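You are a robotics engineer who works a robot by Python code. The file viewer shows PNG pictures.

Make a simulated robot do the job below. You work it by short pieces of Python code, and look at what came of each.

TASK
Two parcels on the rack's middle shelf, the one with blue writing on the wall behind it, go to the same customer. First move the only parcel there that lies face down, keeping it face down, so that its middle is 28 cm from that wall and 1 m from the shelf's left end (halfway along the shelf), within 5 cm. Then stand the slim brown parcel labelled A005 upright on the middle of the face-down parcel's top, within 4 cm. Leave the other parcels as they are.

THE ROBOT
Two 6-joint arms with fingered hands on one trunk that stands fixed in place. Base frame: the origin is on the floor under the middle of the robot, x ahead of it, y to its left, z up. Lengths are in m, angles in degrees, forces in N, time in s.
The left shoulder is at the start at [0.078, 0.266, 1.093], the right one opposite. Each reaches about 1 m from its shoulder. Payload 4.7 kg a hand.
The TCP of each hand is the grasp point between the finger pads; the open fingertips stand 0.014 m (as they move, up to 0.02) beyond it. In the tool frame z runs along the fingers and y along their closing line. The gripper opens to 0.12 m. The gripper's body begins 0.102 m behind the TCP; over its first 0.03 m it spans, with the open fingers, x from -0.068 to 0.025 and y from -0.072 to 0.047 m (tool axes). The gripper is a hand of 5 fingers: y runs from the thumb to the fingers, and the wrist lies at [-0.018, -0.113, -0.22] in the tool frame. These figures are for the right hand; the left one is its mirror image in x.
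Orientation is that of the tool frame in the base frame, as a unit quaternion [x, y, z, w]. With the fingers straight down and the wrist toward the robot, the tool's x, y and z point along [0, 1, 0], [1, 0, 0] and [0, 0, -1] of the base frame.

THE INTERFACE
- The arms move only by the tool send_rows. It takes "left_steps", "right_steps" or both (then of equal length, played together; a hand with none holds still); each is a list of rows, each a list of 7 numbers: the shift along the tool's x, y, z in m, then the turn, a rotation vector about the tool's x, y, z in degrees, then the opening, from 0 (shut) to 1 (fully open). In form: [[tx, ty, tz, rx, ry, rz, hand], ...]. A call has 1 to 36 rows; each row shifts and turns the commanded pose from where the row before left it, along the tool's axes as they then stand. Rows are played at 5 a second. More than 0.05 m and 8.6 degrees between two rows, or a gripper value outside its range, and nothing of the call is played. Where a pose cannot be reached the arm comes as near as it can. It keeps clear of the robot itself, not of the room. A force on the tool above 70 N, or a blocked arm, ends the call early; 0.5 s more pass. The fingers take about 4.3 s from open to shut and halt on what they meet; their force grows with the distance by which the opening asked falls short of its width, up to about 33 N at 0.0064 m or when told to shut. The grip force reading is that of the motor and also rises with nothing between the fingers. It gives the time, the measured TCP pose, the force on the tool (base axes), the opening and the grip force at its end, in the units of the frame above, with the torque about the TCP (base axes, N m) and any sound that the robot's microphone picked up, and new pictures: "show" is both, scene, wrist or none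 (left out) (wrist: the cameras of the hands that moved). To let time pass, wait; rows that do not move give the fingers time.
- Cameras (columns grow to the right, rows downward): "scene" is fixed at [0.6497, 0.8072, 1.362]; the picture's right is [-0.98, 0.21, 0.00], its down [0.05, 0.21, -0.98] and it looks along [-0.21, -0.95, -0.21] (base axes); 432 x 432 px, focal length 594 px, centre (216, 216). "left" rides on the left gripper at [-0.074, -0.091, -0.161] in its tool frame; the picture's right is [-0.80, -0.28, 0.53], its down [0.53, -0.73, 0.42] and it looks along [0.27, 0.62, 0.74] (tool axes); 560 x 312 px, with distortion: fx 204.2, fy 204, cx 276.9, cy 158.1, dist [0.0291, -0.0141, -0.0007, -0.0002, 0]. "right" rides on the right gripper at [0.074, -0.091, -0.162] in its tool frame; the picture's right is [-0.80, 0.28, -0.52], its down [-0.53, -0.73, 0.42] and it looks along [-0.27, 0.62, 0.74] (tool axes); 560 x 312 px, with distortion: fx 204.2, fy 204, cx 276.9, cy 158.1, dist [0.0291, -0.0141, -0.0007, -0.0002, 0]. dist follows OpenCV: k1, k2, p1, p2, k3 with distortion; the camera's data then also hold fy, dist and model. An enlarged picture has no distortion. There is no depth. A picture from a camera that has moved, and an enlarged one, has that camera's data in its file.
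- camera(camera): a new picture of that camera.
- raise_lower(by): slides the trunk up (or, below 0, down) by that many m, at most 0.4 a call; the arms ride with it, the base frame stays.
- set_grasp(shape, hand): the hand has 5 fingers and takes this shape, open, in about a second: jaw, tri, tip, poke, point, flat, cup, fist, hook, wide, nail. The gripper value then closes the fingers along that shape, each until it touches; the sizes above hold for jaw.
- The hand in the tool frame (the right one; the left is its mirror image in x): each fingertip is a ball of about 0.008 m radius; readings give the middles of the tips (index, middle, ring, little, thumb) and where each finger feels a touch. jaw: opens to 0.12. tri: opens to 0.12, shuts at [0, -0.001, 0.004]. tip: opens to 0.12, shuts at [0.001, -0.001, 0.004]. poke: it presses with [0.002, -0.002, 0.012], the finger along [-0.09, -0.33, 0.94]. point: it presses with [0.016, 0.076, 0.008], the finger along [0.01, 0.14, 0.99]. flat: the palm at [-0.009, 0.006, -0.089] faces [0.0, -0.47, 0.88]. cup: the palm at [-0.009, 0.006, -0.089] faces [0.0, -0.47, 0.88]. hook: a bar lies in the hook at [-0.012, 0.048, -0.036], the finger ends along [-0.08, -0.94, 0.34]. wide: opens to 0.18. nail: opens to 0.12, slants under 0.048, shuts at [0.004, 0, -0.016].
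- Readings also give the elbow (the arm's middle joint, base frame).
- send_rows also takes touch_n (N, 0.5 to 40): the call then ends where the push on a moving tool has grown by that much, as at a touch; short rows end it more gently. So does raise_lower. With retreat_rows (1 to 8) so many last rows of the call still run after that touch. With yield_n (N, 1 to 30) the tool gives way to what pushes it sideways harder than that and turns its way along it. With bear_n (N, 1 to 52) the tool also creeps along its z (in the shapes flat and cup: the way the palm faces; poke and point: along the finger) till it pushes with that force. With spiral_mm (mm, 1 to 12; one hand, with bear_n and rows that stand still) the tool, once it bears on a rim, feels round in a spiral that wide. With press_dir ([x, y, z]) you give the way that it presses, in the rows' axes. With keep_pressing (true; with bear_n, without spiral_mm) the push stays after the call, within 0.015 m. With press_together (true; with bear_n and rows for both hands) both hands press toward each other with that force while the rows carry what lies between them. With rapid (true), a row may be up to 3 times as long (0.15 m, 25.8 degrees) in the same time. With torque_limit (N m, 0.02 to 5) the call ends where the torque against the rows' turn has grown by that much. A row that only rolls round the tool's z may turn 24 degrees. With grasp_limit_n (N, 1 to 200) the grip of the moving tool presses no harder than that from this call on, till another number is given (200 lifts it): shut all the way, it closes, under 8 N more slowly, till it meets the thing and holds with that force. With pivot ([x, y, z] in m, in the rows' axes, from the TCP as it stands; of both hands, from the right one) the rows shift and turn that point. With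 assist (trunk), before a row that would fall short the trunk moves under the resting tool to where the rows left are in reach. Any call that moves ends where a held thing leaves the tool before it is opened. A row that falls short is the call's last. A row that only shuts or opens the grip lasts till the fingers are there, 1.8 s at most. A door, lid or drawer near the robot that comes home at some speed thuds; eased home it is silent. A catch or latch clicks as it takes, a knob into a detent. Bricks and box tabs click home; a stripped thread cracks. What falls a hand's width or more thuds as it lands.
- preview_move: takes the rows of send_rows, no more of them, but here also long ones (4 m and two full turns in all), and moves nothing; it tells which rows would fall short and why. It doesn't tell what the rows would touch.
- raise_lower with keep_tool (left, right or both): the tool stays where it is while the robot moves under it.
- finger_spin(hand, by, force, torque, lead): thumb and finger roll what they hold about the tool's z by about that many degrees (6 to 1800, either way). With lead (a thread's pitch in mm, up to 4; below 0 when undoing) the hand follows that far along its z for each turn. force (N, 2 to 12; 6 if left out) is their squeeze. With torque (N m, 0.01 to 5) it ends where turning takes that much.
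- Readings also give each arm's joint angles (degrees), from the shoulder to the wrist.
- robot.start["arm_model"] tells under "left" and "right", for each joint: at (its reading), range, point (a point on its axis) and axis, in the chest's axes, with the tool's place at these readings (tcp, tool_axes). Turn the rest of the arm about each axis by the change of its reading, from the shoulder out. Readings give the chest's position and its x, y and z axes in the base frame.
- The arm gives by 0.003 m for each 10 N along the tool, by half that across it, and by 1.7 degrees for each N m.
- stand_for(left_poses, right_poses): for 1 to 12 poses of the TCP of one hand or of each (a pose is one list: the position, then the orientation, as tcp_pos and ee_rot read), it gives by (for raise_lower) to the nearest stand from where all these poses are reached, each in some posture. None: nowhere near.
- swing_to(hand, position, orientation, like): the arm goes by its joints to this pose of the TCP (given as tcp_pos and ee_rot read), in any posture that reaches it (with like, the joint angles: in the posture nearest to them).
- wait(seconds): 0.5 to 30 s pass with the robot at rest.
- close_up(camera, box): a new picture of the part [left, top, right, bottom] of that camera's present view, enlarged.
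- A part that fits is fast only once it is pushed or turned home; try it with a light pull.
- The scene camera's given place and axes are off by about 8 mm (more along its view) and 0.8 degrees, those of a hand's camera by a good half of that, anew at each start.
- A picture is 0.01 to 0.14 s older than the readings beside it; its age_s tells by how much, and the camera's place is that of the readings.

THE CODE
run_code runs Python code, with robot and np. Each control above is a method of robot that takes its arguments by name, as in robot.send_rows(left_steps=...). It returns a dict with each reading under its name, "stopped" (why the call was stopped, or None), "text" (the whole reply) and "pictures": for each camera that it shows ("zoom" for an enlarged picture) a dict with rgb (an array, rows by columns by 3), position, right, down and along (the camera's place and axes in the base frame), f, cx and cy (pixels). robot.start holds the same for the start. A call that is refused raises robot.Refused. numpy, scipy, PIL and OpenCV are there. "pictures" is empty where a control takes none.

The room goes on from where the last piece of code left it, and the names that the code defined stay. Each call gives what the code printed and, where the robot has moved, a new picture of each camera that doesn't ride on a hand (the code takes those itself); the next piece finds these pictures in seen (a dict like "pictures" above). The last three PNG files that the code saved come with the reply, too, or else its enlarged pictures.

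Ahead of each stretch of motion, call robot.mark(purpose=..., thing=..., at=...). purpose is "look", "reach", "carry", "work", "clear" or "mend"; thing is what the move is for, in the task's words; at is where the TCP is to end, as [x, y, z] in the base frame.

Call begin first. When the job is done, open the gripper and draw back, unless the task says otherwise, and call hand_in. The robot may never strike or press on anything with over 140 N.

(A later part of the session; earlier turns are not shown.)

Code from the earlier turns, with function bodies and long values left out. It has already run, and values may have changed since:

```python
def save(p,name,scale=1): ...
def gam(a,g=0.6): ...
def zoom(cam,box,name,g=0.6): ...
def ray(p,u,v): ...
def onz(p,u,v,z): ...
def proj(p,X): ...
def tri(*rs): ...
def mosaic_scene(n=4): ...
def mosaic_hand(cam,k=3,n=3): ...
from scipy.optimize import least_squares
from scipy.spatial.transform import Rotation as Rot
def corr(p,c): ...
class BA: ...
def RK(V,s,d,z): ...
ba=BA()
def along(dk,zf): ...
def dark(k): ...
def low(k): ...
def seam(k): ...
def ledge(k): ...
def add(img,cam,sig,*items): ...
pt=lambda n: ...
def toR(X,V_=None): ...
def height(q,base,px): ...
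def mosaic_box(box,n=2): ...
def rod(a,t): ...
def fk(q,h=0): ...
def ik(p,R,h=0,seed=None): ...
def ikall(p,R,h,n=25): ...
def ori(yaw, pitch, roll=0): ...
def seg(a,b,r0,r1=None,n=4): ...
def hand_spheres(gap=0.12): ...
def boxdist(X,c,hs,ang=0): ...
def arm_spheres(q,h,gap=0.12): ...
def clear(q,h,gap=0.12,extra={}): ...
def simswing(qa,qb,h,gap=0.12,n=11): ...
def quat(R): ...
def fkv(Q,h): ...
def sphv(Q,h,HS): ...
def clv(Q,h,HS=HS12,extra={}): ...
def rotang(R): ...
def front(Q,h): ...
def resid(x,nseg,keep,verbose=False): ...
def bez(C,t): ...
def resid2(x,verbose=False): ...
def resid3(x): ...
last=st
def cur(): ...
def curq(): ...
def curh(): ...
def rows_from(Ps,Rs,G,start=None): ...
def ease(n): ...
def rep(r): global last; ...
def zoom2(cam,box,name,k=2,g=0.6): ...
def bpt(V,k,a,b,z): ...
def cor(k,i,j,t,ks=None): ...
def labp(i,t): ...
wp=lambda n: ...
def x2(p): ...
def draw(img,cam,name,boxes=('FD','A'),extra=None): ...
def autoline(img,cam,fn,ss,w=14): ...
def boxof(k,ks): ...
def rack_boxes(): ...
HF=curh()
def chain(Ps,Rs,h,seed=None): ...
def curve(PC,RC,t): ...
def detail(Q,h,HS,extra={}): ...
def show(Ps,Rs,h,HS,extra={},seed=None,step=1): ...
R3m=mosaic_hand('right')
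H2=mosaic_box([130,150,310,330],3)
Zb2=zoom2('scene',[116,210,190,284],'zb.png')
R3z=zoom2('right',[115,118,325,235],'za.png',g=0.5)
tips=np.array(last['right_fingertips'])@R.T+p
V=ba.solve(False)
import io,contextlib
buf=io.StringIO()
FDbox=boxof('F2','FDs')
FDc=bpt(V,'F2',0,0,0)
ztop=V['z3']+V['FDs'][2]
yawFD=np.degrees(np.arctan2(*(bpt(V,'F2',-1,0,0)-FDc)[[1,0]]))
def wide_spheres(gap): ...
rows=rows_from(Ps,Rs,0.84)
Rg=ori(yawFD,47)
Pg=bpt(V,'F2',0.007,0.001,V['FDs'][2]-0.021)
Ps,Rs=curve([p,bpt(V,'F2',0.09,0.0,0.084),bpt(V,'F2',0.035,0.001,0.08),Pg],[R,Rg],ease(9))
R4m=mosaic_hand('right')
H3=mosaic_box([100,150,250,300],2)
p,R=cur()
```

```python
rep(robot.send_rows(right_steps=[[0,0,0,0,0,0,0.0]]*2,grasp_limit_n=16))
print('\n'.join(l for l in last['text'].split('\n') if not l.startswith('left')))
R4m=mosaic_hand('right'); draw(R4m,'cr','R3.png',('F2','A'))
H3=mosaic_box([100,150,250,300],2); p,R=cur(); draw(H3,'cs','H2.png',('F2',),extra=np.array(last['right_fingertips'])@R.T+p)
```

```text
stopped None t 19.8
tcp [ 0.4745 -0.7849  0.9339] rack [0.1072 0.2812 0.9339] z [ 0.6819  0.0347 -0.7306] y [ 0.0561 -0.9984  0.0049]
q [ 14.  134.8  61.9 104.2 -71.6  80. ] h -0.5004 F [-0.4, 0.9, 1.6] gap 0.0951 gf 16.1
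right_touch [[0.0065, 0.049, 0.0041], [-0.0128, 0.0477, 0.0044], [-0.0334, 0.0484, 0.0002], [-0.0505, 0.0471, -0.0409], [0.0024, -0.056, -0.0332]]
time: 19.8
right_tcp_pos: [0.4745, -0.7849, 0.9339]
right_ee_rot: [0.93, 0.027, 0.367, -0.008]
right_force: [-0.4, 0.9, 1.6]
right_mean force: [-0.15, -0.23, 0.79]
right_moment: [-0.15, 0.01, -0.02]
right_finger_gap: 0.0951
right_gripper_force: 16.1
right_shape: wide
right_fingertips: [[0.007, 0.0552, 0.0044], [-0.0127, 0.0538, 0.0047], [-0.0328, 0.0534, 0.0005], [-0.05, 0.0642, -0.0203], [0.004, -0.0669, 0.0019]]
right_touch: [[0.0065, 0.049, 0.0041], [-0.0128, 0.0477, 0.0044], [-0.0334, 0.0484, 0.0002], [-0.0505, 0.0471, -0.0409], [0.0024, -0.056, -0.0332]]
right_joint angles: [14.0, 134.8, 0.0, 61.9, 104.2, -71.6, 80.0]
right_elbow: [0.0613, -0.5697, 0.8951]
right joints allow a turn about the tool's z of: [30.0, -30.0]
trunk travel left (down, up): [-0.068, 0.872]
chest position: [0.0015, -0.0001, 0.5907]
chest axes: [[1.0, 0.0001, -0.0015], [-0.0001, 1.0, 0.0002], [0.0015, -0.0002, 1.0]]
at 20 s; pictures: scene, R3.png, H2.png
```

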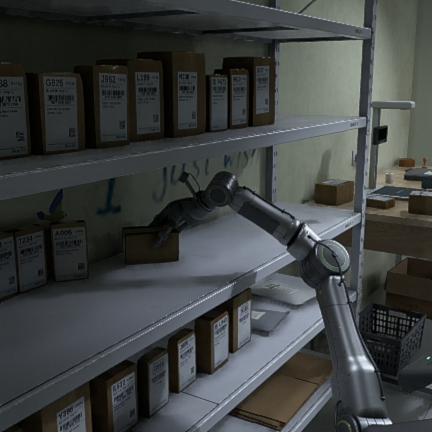

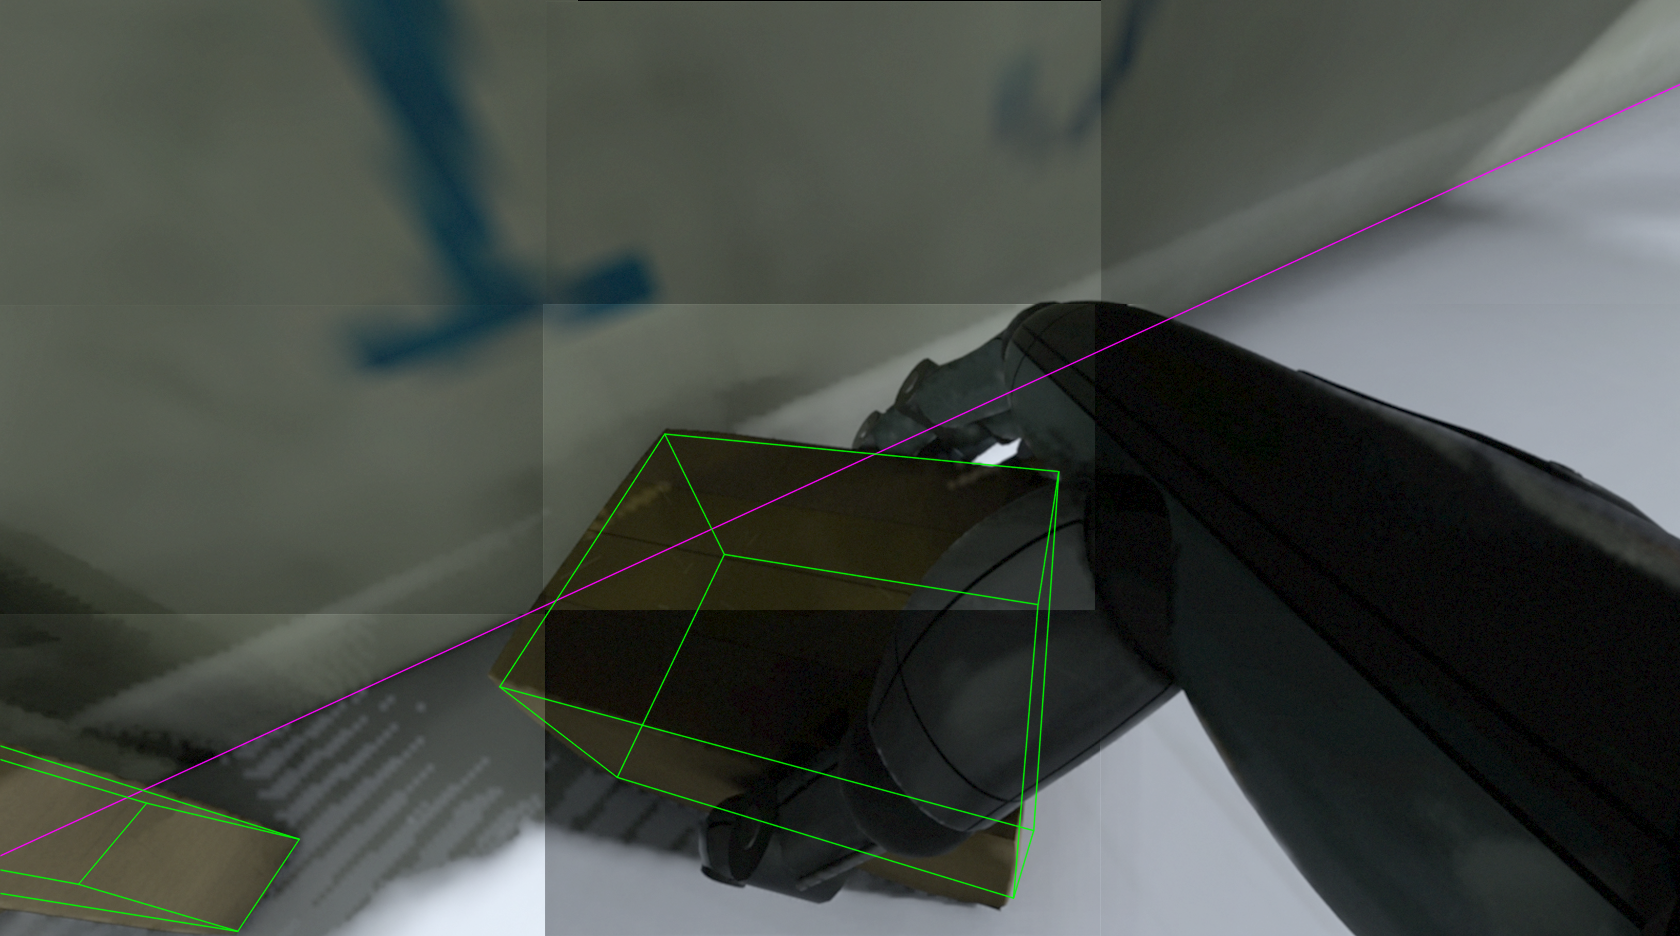

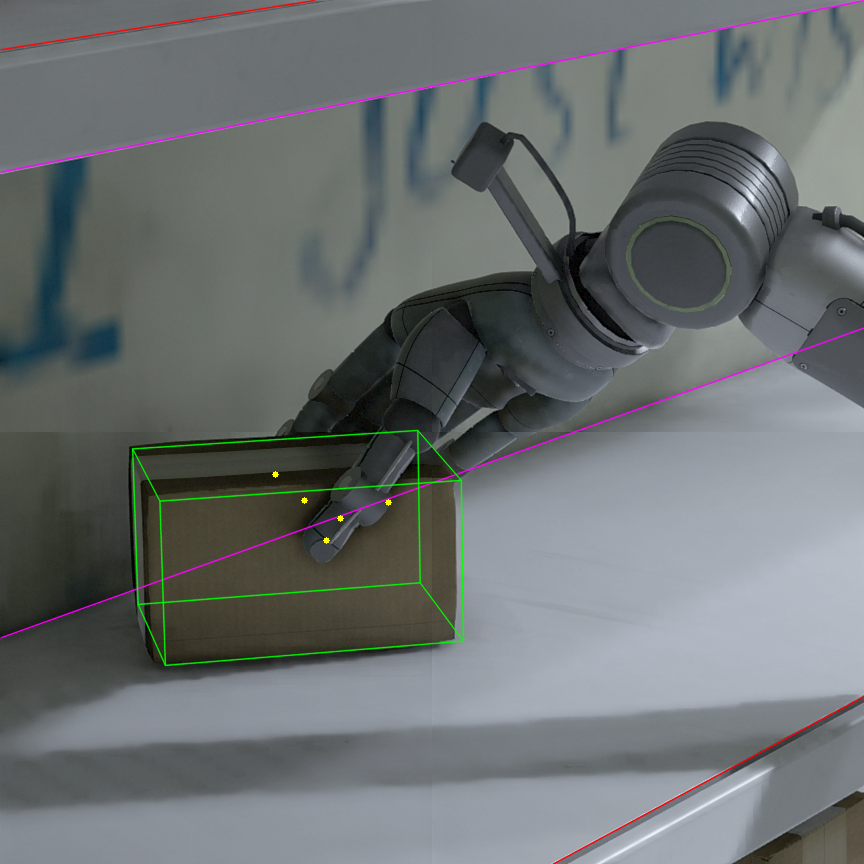

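```python
def jaw_spheres(gap):
    y=gap/2+0.008; S=[]; c=(0.12-gap)/0.12
    for x,zt,ym,yp,zp in [(0.007,0.004,0.034,0.056,-0.043),(-0.013,0.005,0.039,0.076,-0.047),(-0.033,0,0.035,0.07,-0.047),(-0.053,-0.017,0.025,0.05,-0.058)]:
        yp-=c*0.015
        S+=seg([x,ym,-0.094],[x,yp,zp],0.010)+seg([x,yp,zp],[x,y,zt],0.0105,0.009)
    S+=seg([0,-0.036,-0.1],[0,-0.052,-0.06],0.019,0.014)+seg([0,-0.052,-0.055],[0,-y,0.003],0.011,0.01)
    for x in [0.008,-0.018,-0.047]: S+=seg([x,0.025,-0.1],[x,-0.05,-0.138],0.019,0.02)
    S+=[np.r_[-0.018,-0.066,-0.16,0.036],np.r_[-0.018,-0.113,-0.22,0.05],np.r_[0.077,-0.098,-0.17,0.021]]
    return np.array(S)
Ac=bpt(V,'A',0,0,0); yawA=np.degrees(np.arctan2(*(bpt(V,'A',-1,0,0)-Ac)[[1,0]])); print(yawA)
Abox=boxof('A','As')
def fdbox(yaw): return (np.array([0,0.11,FDbox[0][2]]),FDbox[1],np.radians(yaw-45))
ex={'F3':fdbox(3),'F25':fdbox(25),'F45':fdbox(45),'A':Abox}
for h in [-0.5,-0.45]:
  for zz,p_ in [(0.975,15),(0.985,15),(0.96,20),(0.97,20),(0.95,25),(0.96,25),(0.94,30)]:
    print(h,zz,p_)
    P_=bpt(V,'A',0.013,0,zz-V['z3'])
    show([P_],[ori(yawA,p_)],h,jaw_spheres(0.055),ex,seed=np.array([0,140,80,90,-40,120.]))
    show([P_-Ac+RK(V,0,0.11,ztop)],[ori(yawA,p_)],h,jaw_spheres(0.03),{},seed=np.array([40,135,100,90,-80,110.]))
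for yw in [3,25,45]:
    show([RK(V,0.005,0.105,0.934)],[ori(yw,47)],HF,wide_spheres(0.15))
```

```text
8.872948821654843
-0.5 0.975 15
0 [-0.134  0.338  0.975] [ -7. 147.  74. 103. -25. 126.] 0.0083 {'sh3': 0.039, 'wall': 0.013, 'F3': 0.002, 'F25': 0.002, 'F45': 0.003, 'A': 0.01}
0 [0.01  0.102 1.054] [ 47. 135.  95.  91. -70. 120.] 0.0 {'sh4': 0.033}
-0.5 0.985 15
0 [-0.134  0.338  0.985] [ -7. 147.  73. 106. -25. 123.] 0.0125 {'sh3': 0.047, 'wall': 0.014, 'F3': 0.006, 'F25': 0.007, 'F45': 0.01, 'A': 0.009}
0 [0.01  0.102 1.064] [ 45. 137.  93.  94. -68. 118.] 0.0 {'sh4': 0.03}
-0.5 0.96 20
0 [-0.134  0.338  0.96 ] [ -8. 147.  73. 109. -28. 118.] 0.0126 {'sh3': 0.025, 'wall': 0.014, 'F3': -0.0, 'F25': 0.001, 'F45': 0.004, 'A': 0.009}
0 [0.01  0.102 1.039] [ 45. 136.  94.  94. -72. 116.] 0.0 {'sh4': 0.028}
-0.5 0.97 20
0 [-0.134  0.338  0.97 ] [ -7. 147.  72. 111. -28. 116.] 0.0168 {'sh3': 0.033, 'wall': 0.015, 'F3': 0.001, 'F25': 0.007, 'F45': 0.01, 'A': 0.008}
0 [0.01  0.102 1.049] [ 43. 138.  92.  97. -70. 114.] 0.0 {'sh4': 0.024}
-0.5 0.95 25
0 [-0.134  0.338  0.95 ] [ -8. 147.  72. 113. -31. 110.] 0.0198 {'sh3': 0.015, 'wall': 0.015, 'F3': -0.002, 'F25': -0.0, 'F45': 0.007, 'A': 0.008}
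0 [0.01  0.102 1.029] [ 42. 138.  92.  98. -73. 111.] 0.0 {'sh4': 0.021}
-0.5 0.96 25
0 [-0.134  0.338  0.96 ] [ -8. 147.  71. 115. -31. 109.] 0.024 {'sh3': 0.023, 'wall': 0.016, 'F3': -0.003, 'F25': 0.007, 'F45': 0.012, 'A': 0.007}
0 [0.01  0.102 1.039] [ 40. 140.  90. 101. -72. 110.] 0.0 {'sh4': 0.017}
-0.5 0.94 30
0 [-0.134  0.338  0.94 ] [ -8. 147.  72. 117. -34. 104.] 0.0277 {'sh3': 0.005, 'wall': 0.017, 'F3': -0.005, 'F25': -0.001, 'F45': 0.008, 'A': 0.006}
0 [0.01  0.102 1.019] [ 39. 140.  90. 102. -75. 107.] 0.0 {'sh4': 0.015}
-0.45 0.975 15
0 [-0.134  0.338  0.975] [ -7. 145.  81.  86. -25. 142.] 0.0 {'sh3': 0.043, 'wall': 0.011, 'F3': 0.01, 'F25': 0.009, 'F45': 0.01, 'A': 0.011}
0 [0.01  0.102 1.054] [ 67. 115. 106.  75. -93. 121.] 0.0 {'sh3': 0.041, 'sh4': 0.033}
-0.45 0.985 15
0 [-0.134  0.338  0.985] [ -7. 146.  79.  90. -25. 139.] 0.0 {'wall': 0.011, 'F3': 0.018, 'F25': 0.016, 'F45': 0.02, 'A': 0.011}
0 [0.01  0.102 1.064] [ 60. 122. 103.  80. -84. 122.] 0.0 {'sh4': 0.03}
-0.45 0.96 20
0 [-0.134  0.338  0.96 ] [ -8. 146.  80.  95. -27. 132.] 0.0 {'sh3': 0.031, 'wall': 0.011, 'F3': 0.011, 'F25': 0.008, 'F45': 0.013, 'A': 0.011}
0 [0.01  0.102 1.039] [ 61. 120. 105.  80. -90. 120.] 0.0 {'sh4': 0.028}
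-0.45 0.97 20
0 [-0.134  0.338  0.97 ] [ -8. 146.  78.  99. -27. 128.] 0.0 {'sh3': 0.041, 'wall': 0.011, 'F3': 0.016, 'F25': 0.015, 'F45': 0.023, 'A': 0.011}
0 [0.01  0.102 1.049] [ 57. 125. 102.  84. -84. 120.] 0.0 {'sh4': 0.024}
-0.45 0.95 25
0 [-0.134  0.338  0.95 ] [-10. 147.  77. 104. -30. 121.] 0.0007 {'sh3': 0.024, 'wall': 0.011, 'F3': 0.013, 'F25': 0.012, 'F45': 0.021, 'A': 0.011}
0 [0.01  0.102 1.029] [ 55. 125. 103.  86. -86. 117.] 0.0 {'sh4': 0.021}
-0.45 0.96 25
0 [-0.134  0.338  0.96 ] [ -9. 147.  76. 106. -30. 119.] 0.0043 {'sh3': 0.032, 'wall': 0.012, 'F3': 0.014, 'F25': 0.015, 'F45': 0.027, 'A': 0.01}
0 [0.01  0.102 1.039] [ 52. 129. 100.  89. -82. 116.] 0.0 {'sh4': 0.017}
-0.45 0.94 30
0 [-0.134  0.338  0.94 ] [-10. 147.  76. 109. -32. 114.] 0.0086 {'sh3': 0.014, 'wall': 0.013, 'F3': 0.009, 'F25': 0.011, 'F45': 0.02, 'A': 0.01}
0 [0.01  0.102 1.019] [ 50. 129. 101.  91. -85. 114.] 0.0 {'sh4': 0.015}
0 [0.005 0.105 0.934] [ 33. 142.  95. 102. -83. 108.] 0.0 {'sh3': 0.034}
0 [0.005 0.105 0.934] [ 42. 131.  90. 106. -83.  86.] 0.0 {'sh3': 0.034}
0 [0.005 0.105 0.934] [ 44. 125.  81. 117. -83.  63.] 0.0 {'sh3': 0.034}
at 20 s; pictures: none, as the robot has not moved
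```

```python
p,R=cur(); pg_act=p.copy()
Rz=Rot.from_euler('z',8,degrees=True).as_matrix()
c_now=FDc+[0.002,0,0]
tgt=RK(V,-0.002,V['dw']-0.28,V['z3'])
Pput=tgt+Rz@(p-c_now); Rput=Rz@R; print(Pput,toR(Pput))
t=ease(14)
Ps,Rs=curve([p,p+[0,0,0.03],Pput+[0,0,0.025],Pput+[0,0,0.012]],[R,R,Rput,Rput],t)
Q=show(Ps,Rs,HF,wide_spheres(0.12),{'A':Abox},step=2)
rows=rows_from(Ps,Rs,0.0); pv=robot.preview_move(right_steps=rows)['text']; print(pv)
if pv.startswith('every row'):
    robot.mark(purpose='carry',thing='face-down parcel',at=[float(v) for v in Pput])
    rep(robot.send_rows(right_steps=rows))
    print(last['right_fingertips'],last['right_moment'])
    R5m=mosaic_hand('right'); draw(R5m,'cr','R3.png',('A',))
    H4=mosaic_box([130,180,270,320],2); draw(H4,'cs','H2.png',())
```

```text
[ 0.4229 -0.5908  0.9339] [0.0064 0.1074 0.9339]
0 [0.107 0.28  0.937] [ 13. 135.  62. 105. -71.  80.] 0.0 {'sh3': 0.03, 'wall': 0.044}
2 [0.1   0.269 0.946] [ 14. 136.  62. 105. -72.  80.] 0.0 {'sh3': 0.038, 'sh4': 0.046}
4 [0.083 0.239 0.953] [ 19. 137.  68. 104. -75.  83.] 0.0 {'sh3': 0.045, 'sh4': 0.039}
6 [0.057 0.194 0.956] [ 25. 137.  76. 103. -78.  88.] 0.0 {'sh3': 0.049, 'sh4': 0.036}
8 [0.031 0.149 0.955] [ 30. 139.  84. 104. -80.  93.] 0.0 {'sh3': 0.048, 'sh4': 0.038}
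10 [0.013 0.12  0.951] [ 33. 140.  89. 105. -81.  96.] 0.0 {'sh3': 0.044, 'sh4': 0.042}
12 [0.007 0.108 0.947] [ 34. 140.  91. 105. -82.  97.] 0.0 {'sh3': 0.04, 'sh4': 0.046}
13 [0.006 0.107 0.946] [ 35. 140.  91. 105. -82.  98.] 0.0 {'sh3': 0.039, 'sh4': 0.048}
every row is in reach
right fingertips at the last pose, as now bent (base frame): [[0.441, -0.644, 0.949], [0.427, -0.645, 0.934], [0.409, -0.649, 0.924], [0.385, -0.664, 0.927], [0.413, -0.525, 0.948]]
stopped None t 23.0
tcp [ 0.4235 -0.5914  0.9462] rack [0.0063 0.1083 0.9462] z [ 0.6709  0.134  -0.7293] y [ 0.1967 -0.9805  0.0007]
q [ 34.8 139.8  91.1 105.3 -81.6  97.4] h -0.5005 F [-0.2, 0.3, -2.3] gap 0.0959 gf 15.7
right_touch [[0.0073, 0.0478, 0.0049], [-0.0132, 0.0476, 0.0043], [-0.0329, 0.0472, 0.001], [-0.0497, 0.0468, -0.0404], [0.0009, -0.0573, -0.0329]]
[[0.0067, 0.0547, 0.0053], [-0.0127, 0.0538, 0.0047], [-0.0335, 0.0545, 0.0006], [-0.0509, 0.0638, -0.021], [0.0015, -0.068, 0.0019]] [-0.04, 0.03, 0.04]
at 23 s; pictures: scene, R3.png, H2.png
```

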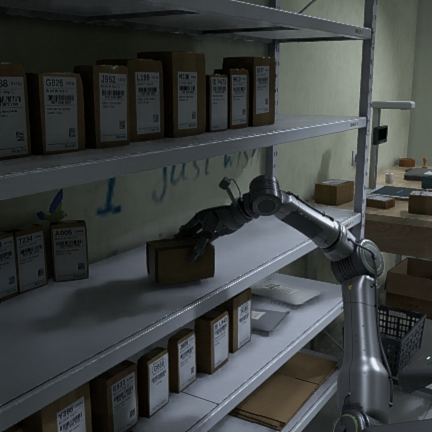

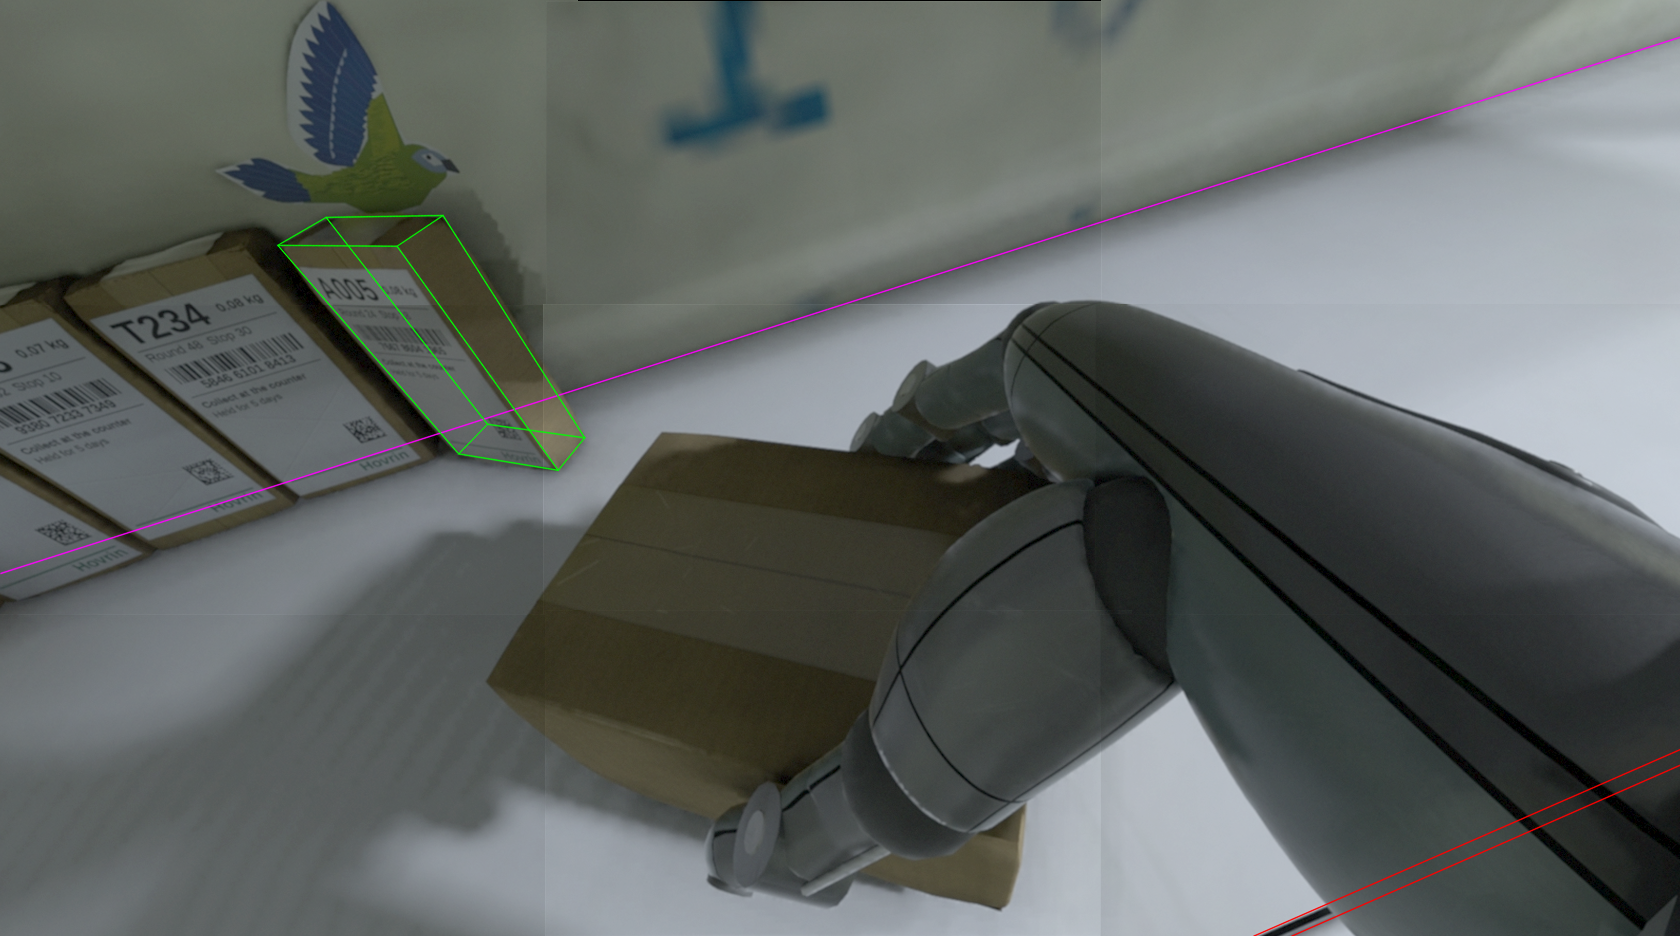

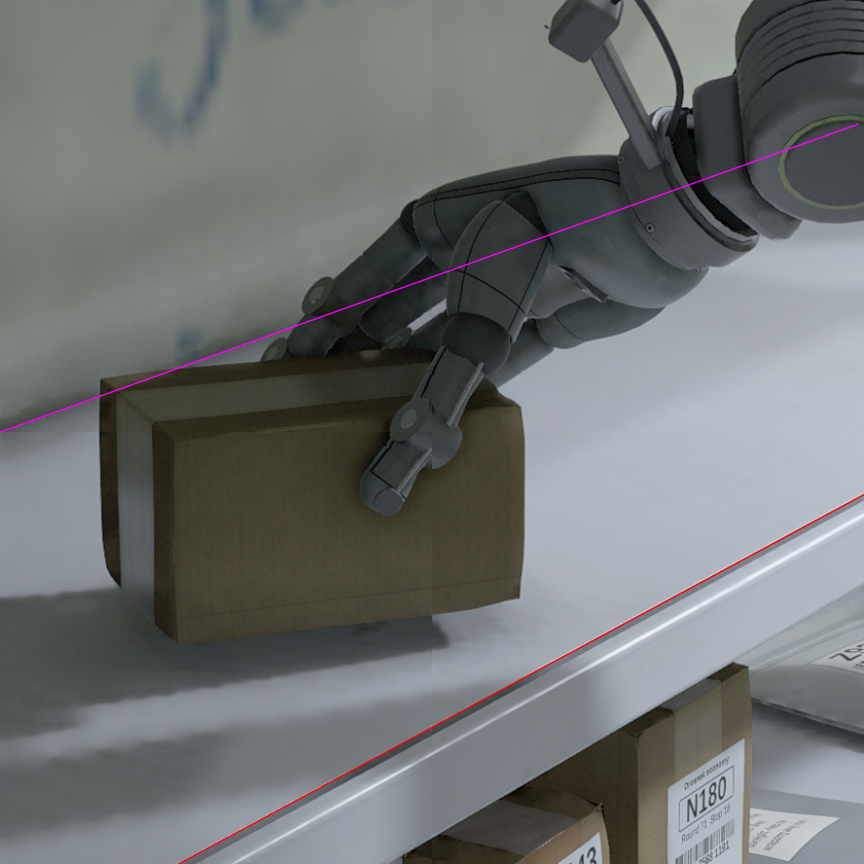

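```python
p,R=cur()
Ps=p+np.outer([0.005,0.009,0.012,0.0145],[0,0,-1]); Rs=[R]*4
rep(robot.send_rows(right_steps=rows_from(Ps,Rs,0.0),touch_n=4))
if last['right_force'][2]>-0.8 or cur()[0][2]<pg_act[2]+0.0005:
    robot.mark(purpose='clear',thing='face-down parcel',at=[float(v) for v in cur()[0]])
    rep(robot.send_rows(right_steps=[[0,0,0,0,0,0,0.8]]))
print(last['right_fingertips'])
R6m=mosaic_hand('right'); draw(R6m,'cr','R3.png',('A',))
Zb3=zoom2('scene',[142,226,218,302],'zb.png')
R6z=zoom2('right',[50,55,230,160],'za.png',g=0.5)
```

```text
stopped stopped in row 4 (right hand): the force on the tool changed by as much as was asked; the commanded pose now lies on the row's line, as far along as the tool got t 24.6
tcp [ 0.4219 -0.5922  0.9329] rack [0.008  0.1078 0.9329] z [ 0.6693  0.1319 -0.7312] y [ 0.1959 -0.9806  0.0023]
q [ 36.9 137.5  93.6 102.8 -83.1  99.2] h -0.5005 F [0.3, -0.3, -2.2] gap 0.096 gf 16.0
right_touch [[0.0078, 0.0474, 0.0049], [-0.0123, 0.0478, 0.0051], [-0.032, 0.0483, 0.0004], [-0.0497, 0.047, -0.04], [0.0004, -0.0559, -0.0323]]
stopped None t 26.6
tcp [ 0.4225 -0.59    0.9344] rack [0.0061 0.1066 0.9344] z [ 0.6736  0.1342 -0.7268] y [ 0.1965 -0.9805  0.0011]
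q [ 37.  137.4  93.7 102.8 -83.2  99.3] h -0.5005 F [1.2, 0.6, 1.1] gap 0.1454 gf 0.0
[[0.0066, 0.0797, -0.0035], [-0.0124, 0.0802, -0.0018], [-0.0331, 0.0809, -0.0067], [-0.0511, 0.0811, -0.0335], [-0.0001, -0.0814, -0.0051]]
at 27 s; pictures: scene, R3.png, zb.png, za.png
```

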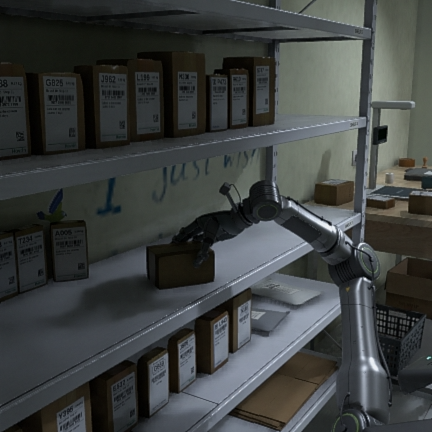

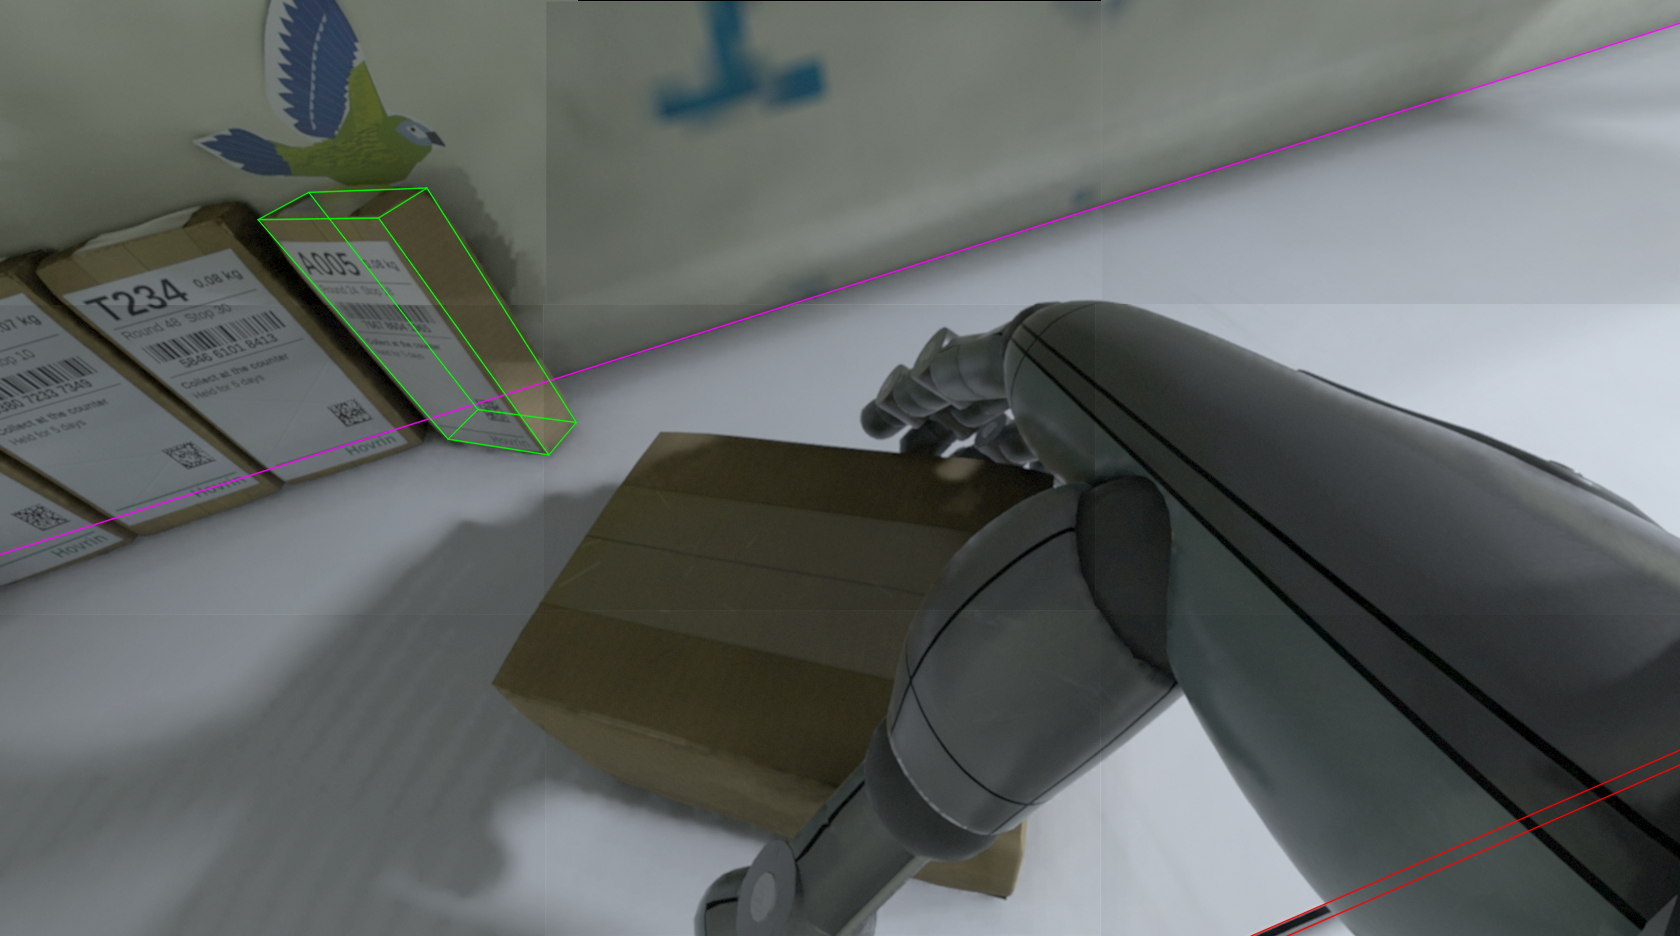

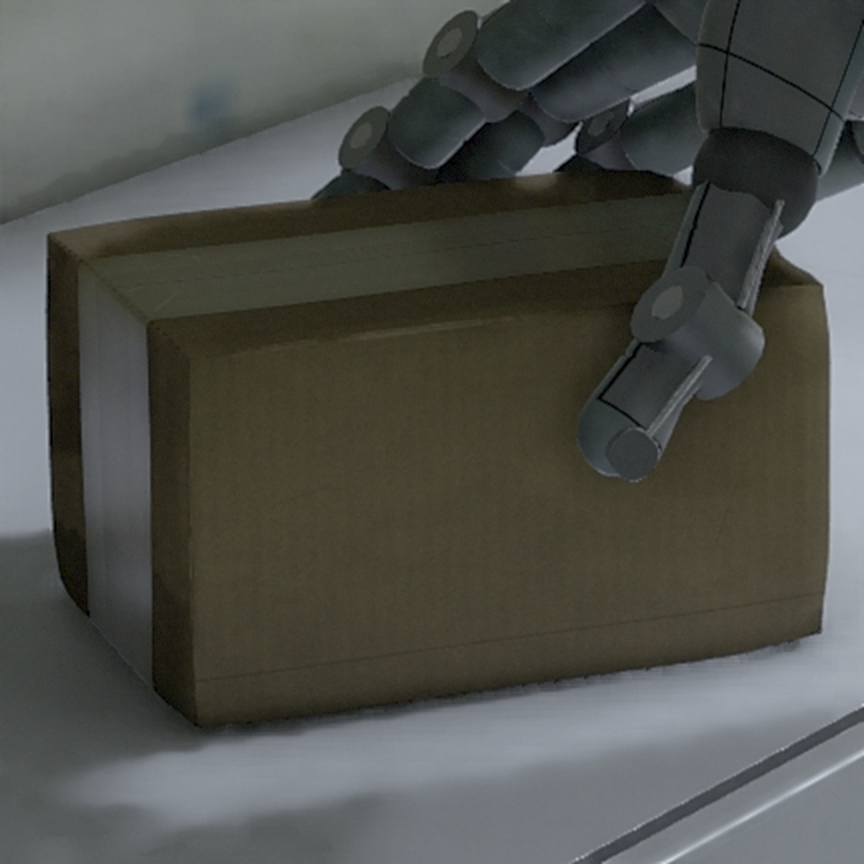

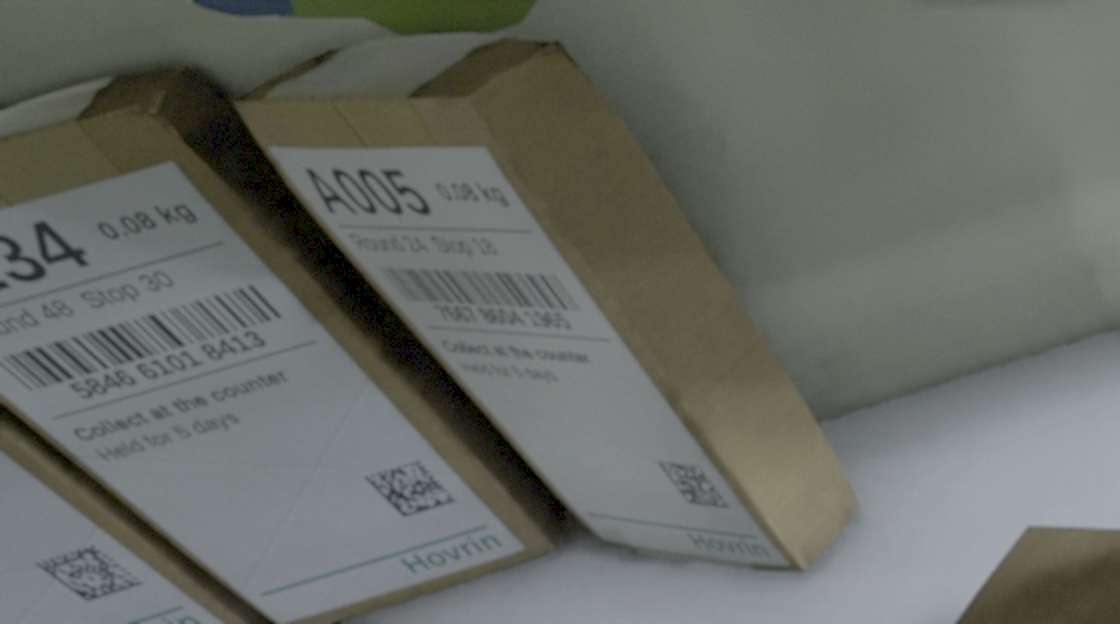

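```python
ba.var(F3=[0.0,0.11,-0.6],T=[-0.207,0.362,0.0])
add(Zb3,'cs',6,*[('F3%d%d%d'%c,'p',cor('F3',*c,'FDs'),px) for c,px in [((-1,-1,0),(199,727)),((-1,-1,1),(190,358)),((1,-1,0),(821,633)),((1,-1,1),(823,287)),((-1,1,1),(48,234))]])
add(R6m,'cr',2.5,*[('F3%d%d%d'%c,'p',cor('F3',*c,'FDs'),px) for c,px in [((-1,-1,1),(492,683)),((1,-1,0),(1007,898)),((-1,1,1),(660,433))]],('beak','p',wp('beak'),(445,145)),('tail','p',wp('tail'),(198,143)))
add(R6z,'cr',4,('lTL','p',labp(-1,1),(269,147)),('lTR','p',labp(1,1),(486,147)),('lBR','p',labp(1,0),(789,564)),
 ('Afrb','p',cor('A',1,-1,0),(804,571)),('Abrb','p',cor('A',1,1,0),(859,510)),('Abrt','p',cor('A',1,1,1),(559,42)),('Aflt','p',cor('A',-1,-1,1),(232,102)))
V=ba.solve(False)
def tail(n):
    buf=io.StringIO()
    with contextlib.redirect_stdout(buf): ba.res(np.concatenate(list(ba.v.values())),True)
    print('\n'.join(buf.getvalue().split('\n')[-n-1:]))
tail(17)
print('wall dist',V['dw']-V['F3'][1])
for c in [(-1,-1,0),(-1,1,0),(1,-1,0),(1,1,0)]: print(c,toR(cor('A',*c)(V)))
print('T corner',toR(onz(corr(R6z,V['cr']),556,548,V['z3'])))
```

```text
cs [ 0.0009 -0.0012  0.008  -0.0135  0.0013 -0.0009] +- [0.0038 0.0021 0.0029 0.0013 0.0025 0.0016]
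cl [-0.0026 -0.0029 -0.0036  0.0018  0.0008 -0.0012] +- [0.0031 0.0029 0.0032 0.0033 0.0039 0.0033]
cr [ 0.0001 -0.0022  0.0041 -0.0052 -0.0031 -0.0032] +- [0.0008 0.0009 0.001  0.0015 0.0016 0.0018]
th -0.7844 +- 0.0024
s0 0.1129 +- 0.002
d0 0.6091 +- 0.001
z1 0.2672 +- 0.0056
z2 0.568 +- 0.0015
z3 0.8764 +- 0.0009
z4 1.2279 +- 0.0009
df -0.0094 +- 0.0018
hb 0.0346 +- 0.0012
db 0.3885 +- 0.0032
tile [0.8629 0.3597] +- [0.0047 0.0041]
a [ 0.5603 -0.4363  1.3709] +- [0.0016 0.0013 0.0012]
b [ 0.5631 -0.4336  1.2406] +- [0.0015 0.0013 0.0013]
c [ 0.6179 -0.3815  1.242 ] +- [0.0016 0.0013 0.0013]
d [ 0.5374 -0.4941  1.3754] +- [0.0016 0.0014 0.0011]
e [ 0.481  -0.545   1.3758] +- [0.0015 0.0016 0.0011]
ft [-0.9782 -0.011 ] +- [0.0072 0.0057]
fr [ 0.971  -0.0193] +- [0.0055 0.0039]
FD [ 0.0887  0.2235 -0.7721] +- [0.0014 0.0013 0.0108]
FDs [0.1413 0.1011 0.0789] +- [0.0007 0.001  0.0005]
A [-0.1446  0.3453 -0.6382] +- [0.001  0.0011 0.0101]
As [0.0825 0.0279 0.1438] +- [0.0008 0.0009 0.0007]
lab [0.0381 0.0032 0.1337] +- [0.0004 0.0007 0.0006]
beak [-0.1028  1.0216] +- [0.0012 0.0012]
wing [-0.1143  1.0966] +- [0.0017 0.0016]
tail [-0.2009  1.0493] +- [0.0014 0.0013]
dw 0.3919 +- 0.0014
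F2 [ 0.1012  0.2855 -0.729 ] +- [0.001  0.0012 0.0064]
F3 [-0.0023  0.1129 -0.5944] +- [0.0009 0.001  0.0054]
T [-57.7024  15.3383 -31.861 ] +- [0. 0. 0.]
F3-1-10 cs [-0.8 -2.4]
F3-1-11 cs [0.4 2.6]
F31-10 cs [1.8 2.4]
F31-11 cs [ 0.  -2.8]
F3-111 cs [-1.3  1.8]
F3-1-11 cr [0.9 0.7]
F31-10 cr [-1.  -0.1]
F3-111 cr [ 0.3 -0.2]
beak cr [-1.1  0.5]
tail cr [ 1.3 -1.5]
lTL cr [ 1.9 -2.6]
lTR cr [ 1.  -0.5]
lBR cr [1.7 0.3]
Afrb cr [0.2 2.1]
Abrb cr [-0.2 -0.5]
Abrt cr [1.1 0.4]
Aflt cr [-4.4  1.5]

wall dist 0.27895487588379403
(-1, -1, 0) [-0.1861  0.3587  0.8764]
(-1, 1, 0) [-0.1695  0.3811  0.8764]
(1, -1, 0) [-0.1198  0.3095  0.8764]
(1, 1, 0) [-0.1032  0.3319  0.8764]
T corner [-0.2028  0.3633  0.8764]
at 27 s; pictures: none, as the robot has not moved
```

```python
ba.v.pop('T')
Ac=bpt(V,'A',0,0,0); yawA=np.degrees(np.arctan2(*(bpt(V,'A',-1,0,0)-Ac)[[1,0]])); Abox=boxof('A','As'); F3box=boxof('F3','FDs'); ztop=V['z3']+V['FDs'][2]
F3c=bpt(V,'F3',0,0,V['FDs'][2])
RA=ori(yawA,16); PA=bpt(V,'A',0.014,0,0.982-V['z3'])
HA=-0.445
qA,e=ik(PA,RA,HA,[0,140,80,90,-40,120.]); print(qA,e)
PAput=PA-Ac+F3c; qB,e=ik(PAput+[0,0,0.009],RA,HA,[40,135,100,90,-80,110.]); print(qB,e, ik(PAput,RA,HA,qB))
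# held parcel's edge points in tool frame
Ap=np.array([bpt(V,'A',i*V['As'][0]/2,j*V['As'][1]/2,t*V['As'][2]) for i in(-1,0,1) for j in(-1,1) for t in(0,.15,.3,.5,1)])
Apt=(Ap-PA)@RA
def held(p,R,pts=None):
    pts=Apt if pts is None else pts
    X=toR(np.einsum('nij,kj->nki',R,pts)+p[:,None]); N,K,_=X.shape; B=rack_boxes(); B['F3']=F3box
    return {k:boxdist(X.reshape(-1,3),*b).reshape(N,K).min(1) for k,b in B.items()}
HSj=jaw_spheres(0.028)
t30=np.linspace(0,1,31)
def resid4(x,verbose=False):
    C=np.vstack([qA,x.reshape(-1,6),qB]); Q=bez(C,t30)
    D=detail(Q,HA,HSj,{'F3':F3box}); p,R,_=fkv(Q,HA); Hd=held(p,R)
    sl=np.r_[0,np.cumsum(np.linalg.norm(np.diff(p,axis=0),axis=1))]; rem=sl[-1]-sl
    r=[np.minimum(D['sh4']-0.02,0),np.minimum(D['F3']-np.minimum(0.02,0.012+sl*0.5),0),np.minimum(D['wall']-0.012,0),
       np.minimum(Hd['F3']-np.minimum(0.014,0.008+rem*0.3),0),np.minimum(Hd['sh3']-np.minimum(0.01,sl*0.5-0.001),0),np.minimum(Hd['wall']-np.minimum(0.015,0.008+sl*0.3),0),np.minimum(Hd['row']-0.018,0),
       0.003*np.minimum(Q[:,1]-117,0),0.003*np.minimum(145.5-Q[:,1],0)]
    if verbose:
        for i in range(0,31,2):
            tilt=np.degrees(np.arccos(np.clip((R[i]@RA.T)[2,2],-1,1)))
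            print(i,toR(p[i]).round(3),Q[i].round(0),'tilt',tilt.round(1),{k:round(float(v[i]),3) for k,v in D.items() if v[i]<0.04},{k:round(float(v[i]),3) for k,v in Hd.items() if v[i]<0.03})
    return np.r_[40*np.concatenate(r),2*np.diff(p,axis=0).ravel(),0.5*rotang(R)]
x0=np.array([qA+(qB-qA)*t for t in (0.2,0.4,0.6,0.8)]).ravel()
r=least_squares(resid4,x0,x_scale=10,max_nfev=150); print(r.cost); _=resid4(r.x,True); xc=r.x
```

```text
[ -7.2275 145.351   80.2054  88.9991 -25.8428 139.2189] 3.444530289852298e-10
[ 56.0804 125.3486 102.2979  82.3592 -81.0313 122.4164] 2.2445828660617067e-10 (array([ 60.0731, 121.2348, 104.1908,  79.2311, -85.7728, 122.4421]), np.float64(5.206980205748459e-12))
0.018076866460611032
0 [-0.133  0.337  0.982] [ -7. 145.  80.  89. -26. 139.] tilt 0.0 {'wall': 0.02, 'F3': 0.009} {'sh3': -0.0, 'wall': 0.009, 'row': 0.021}
2 [-0.131  0.333  0.998] [ -7. 145.  77. 101. -25. 124.] tilt 1.8 {'wall': 0.021, 'F3': 0.022} {'sh3': 0.015, 'wall': 0.015, 'row': 0.025}
4 [-0.124  0.319  1.015] [ -3. 145.  77. 103. -27. 120.] tilt 2.1 {'sh4': 0.035, 'wall': 0.033, 'F3': 0.035} {'wall': 0.028}
6 [-0.114  0.301  1.026] [  2. 143.  80.  98. -30. 123.] tilt 2.2 {'sh4': 0.026} {}
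8 [-0.104  0.281  1.034] [  8. 141.  85.  90. -34. 128.] tilt 3.1 {'sh4': 0.023} {}
10 [-0.094  0.259  1.043] [ 14. 138.  90.  81. -38. 134.] tilt 5.2 {'sh4': 0.022} {}
12 [-0.086  0.237  1.052] [ 21. 135.  95.  73. -43. 139.] tilt 8.2 {'sh4': 0.023} {}
14 [-0.079  0.215  1.062] [ 27. 132.  99.  67. -48. 141.] tilt 11.3 {'sh4': 0.023} {}
16 [-0.071  0.194  1.071] [ 33. 130. 103.  63. -53. 142.] tilt 13.7 {'sh4': 0.023} {'F3': 0.024}
18 [-0.062  0.176  1.077] [ 38. 127. 105.  62. -58. 141.] tilt 14.8 {'sh4': 0.021} {'F3': 0.014}
20 [-0.051  0.161  1.08 ] [ 43. 125. 107.  63. -63. 138.] tilt 14.5 {'sh4': 0.02} {'F3': 0.015}
22 [-0.04   0.148  1.081] [ 47. 124. 107.  65. -68. 134.] tilt 12.9 {'sh4': 0.02} {'F3': 0.016}
24 [-0.027  0.136  1.08 ] [ 51. 123. 106.  69. -72. 130.] tilt 10.3 {'sh4': 0.021} {'F3': 0.015}
26 [-0.014  0.125  1.078] [ 54. 123. 105.  73. -76. 127.] tilt 7.1 {'sh4': 0.022} {'F3': 0.015}
28 [-0.001  0.114  1.076] [ 56. 124. 104.  78. -79. 124.] tilt 3.7 {'sh4': 0.024} {'F3': 0.013}
30 [0.009 0.105 1.07 ] [ 56. 125. 102.  82. -81. 122.] tilt 0.0 {'sh4': 0.026} {'F3': 0.009}
at 27 s; pictures: none, as the robot has not moved
```

```python
p,R=cur(); qS,e=ik(p,R,HA,curq()); print(qS,e)
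PA=bpt(V,'A',0.014,0,0.984-V['z3'])
PApre=bpt(V,'A',0.075,0,1.008-V['z3']); qP,e=ik(PApre,RA,HA,qA); print(qP,e)
HSw=wide_spheres(0.145); HSn=jaw_spheres(0.055)
def resid5(x,verbose=False):
    C=np.vstack([qS,x.reshape(-1,6),qP]); Q=bez(C,t30)
    D=detail(Q,HA,HSw,{'F3':F3box,'A':Abox}); p,R,_=fkv(Q,HA); D2=detail(Q,HA,HSn,{'F3':F3box,'A':Abox})
    sl=np.r_[0,np.cumsum(np.linalg.norm(np.diff(p,axis=0),axis=1))]
    r=[np.minimum(D['sh4']-0.025,0),np.minimum(D['F3']-np.minimum(0.02,0.003+sl*0.3),0),np.minimum(D2['F3']-0.015,0)[15:],
       0.003*np.minimum(Q[:,1]-119,0),0.003*np.minimum(145.5-Q[:,1],0)]
    if verbose:
        for i in range(0,31,2):
            print(i,toR(p[i]).round(3),Q[i].round(0),'pitch',np.degrees(np.arcsin(-R[i][2,2])).round(),'roll',np.degrees(np.arcsin(R[i][2,1])).round(),{k:round(float(v[i]),3) for k,v in D.items() if v[i]<0.04},D2['F3'][i].round(3))
    return np.r_[40*np.concatenate(r),2*np.diff(p,axis=0).ravel(),1.0*rotang(R)]
x0=np.array([qS+(qP-qS)*t for t in (0.25,0.5,0.75)]).ravel()
r=least_squares(resid5,x0,x_scale=10,max_nfev=150); print(r.cost); _=resid5(r.x,True); xt=r.x
Ps,Rs=curve([PApre,bpt(V,'A',0.035,0,0.999-V['z3']),PA],[RA,RA],ease(6))
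Q=show(Ps,Rs,HA,HSn,{'F3':F3box,'A':Abox},seed=qP)
X,rr,*_=sphv(Q[-1:],HA,HSn); dd=boxdist(toR(X[0]),*F3box)-rr; print(len(HSn),[(int(i),dd[i].round(3)) for i in np.argsort(dd)[:6]])
```

```text
[ 50.4612 122.249  104.9743  89.9225 -97.1374 106.9484] 9.216282064932287e-11
[  7.2473 138.0145  84.6002  87.1126 -36.5814 131.1341] 2.0124548024328145e-13
0.009440587734007362
0 [0.006 0.107 0.934] [ 50. 122. 105.  90. -97. 107.] pitch 47.0 roll 0.0 {'sh3': 0.033, 'F3': 0.005} -0.025
2 [0.006 0.114 0.953] [ 49. 124. 104.  89. -93. 107.] pitch 44.0 roll 1.0 {'F3': 0.01} -0.018
4 [0.003 0.121 0.966] [ 47. 126. 102.  90. -89. 108.] pitch 41.0 roll 2.0 {'sh4': 0.037, 'F3': 0.014} -0.014
6 [-0.002  0.128  0.975] [ 45. 127. 101.  90. -85. 109.] pitch 39.0 roll 2.0 {'sh4': 0.031, 'F3': 0.017} -0.01
8 [-0.008  0.137  0.981] [ 43. 129. 100.  90. -82. 110.] pitch 37.0 roll 2.0 {'sh4': 0.027, 'F3': 0.021} -0.007
10 [-0.016  0.148  0.985] [ 40. 130.  99.  91. -78. 111.] pitch 36.0 roll 1.0 {'sh4': 0.025, 'F3': 0.023} -0.003
12 [-0.024  0.161  0.987] [ 37. 131.  98.  91. -74. 113.] pitch 34.0 roll 1.0 {'sh4': 0.025, 'F3': 0.024} 0.003
14 [-0.032  0.176  0.989] [ 34. 131.  97.  91. -70. 115.] pitch 32.0 roll 0.0 {'sh4': 0.026, 'F3': 0.026} 0.01
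16 [-0.039  0.193  0.99 ] [ 30. 132.  96.  90. -66. 117.] pitch 30.0 roll -0.0 {'sh4': 0.028, 'F3': 0.027} 0.02
18 [-0.046  0.212  0.99 ] [ 27. 133.  94.  89. -62. 118.] pitch 28.0 roll -0.0 {'sh4': 0.031, 'F3': 0.029} 0.028
20 [-0.052  0.231  0.992] [ 23. 133.  93.  89. -58. 120.] pitch 26.0 roll 0.0 {'sh4': 0.034, 'F3': 0.028} 0.027
22 [-0.058  0.249  0.993] [ 20. 134.  91.  88. -53. 122.] pitch 24.0 roll 0.0 {'sh4': 0.037, 'F3': 0.027} 0.027
24 [-0.063  0.266  0.995] [ 16. 135.  89.  87. -49. 124.] pitch 22.0 roll 1.0 {'F3': 0.026} 0.025
26 [-0.069  0.281  0.998] [ 13. 136.  88.  86. -44. 126.] pitch 20.0 roll 1.0 {'wall': 0.036, 'F3': 0.026} 0.026
28 [-0.076  0.293  1.003] [ 10. 137.  86.  86. -40. 129.] pitch 18.0 roll 1.0 {'wall': 0.024, 'F3': 0.025} 0.025
30 [-0.084  0.301  1.008] [  7. 138.  85.  87. -37. 131.] pitch 16.0 roll 0.0 {'wall': 0.017, 'F3': 0.025} 0.026
0 [-0.092  0.306  1.006] [  5. 139.  84.  88. -35. 132.] 0.0 {'sh4': 0.044, 'wall': 0.043, 'F3': 0.023, 'A': 0.02}
1 [-0.102  0.314  1.002] [  2. 141.  83.  89. -32. 133.] 0.0 {'sh4': 0.048, 'wall': 0.036, 'F3': 0.02, 'A': 0.013}
2 [-0.113  0.322  0.998] [ -1. 143.  82.  90. -30. 135.] 0.0 {'wall': 0.027, 'F3': 0.015, 'A': 0.012}
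3 [-0.122  0.329  0.992] [ -4. 144.  81.  90. -28. 136.] 0.0 {'wall': 0.02, 'F3': 0.011, 'A': 0.012}
4 [-0.129  0.334  0.987] [ -6. 145.  80.  90. -27. 138.] 0.0 {'wall': 0.015, 'F3': 0.01, 'A': 0.012}
5 [-0.133  0.337  0.984] [ -7. 146.  80.  90. -26. 139.] 0.0 {'wall': 0.012, 'F3': 0.01, 'A': 0.012}
55 [(51, np.float64(0.01)), (52, np.float64(0.02)), (53, np.float64(0.022)), (50, np.float64(0.028)), (58, np.float64(0.029)), (57, np.float64(0.03))]
at 27 s; pictures: none, as the robot has not moved
```

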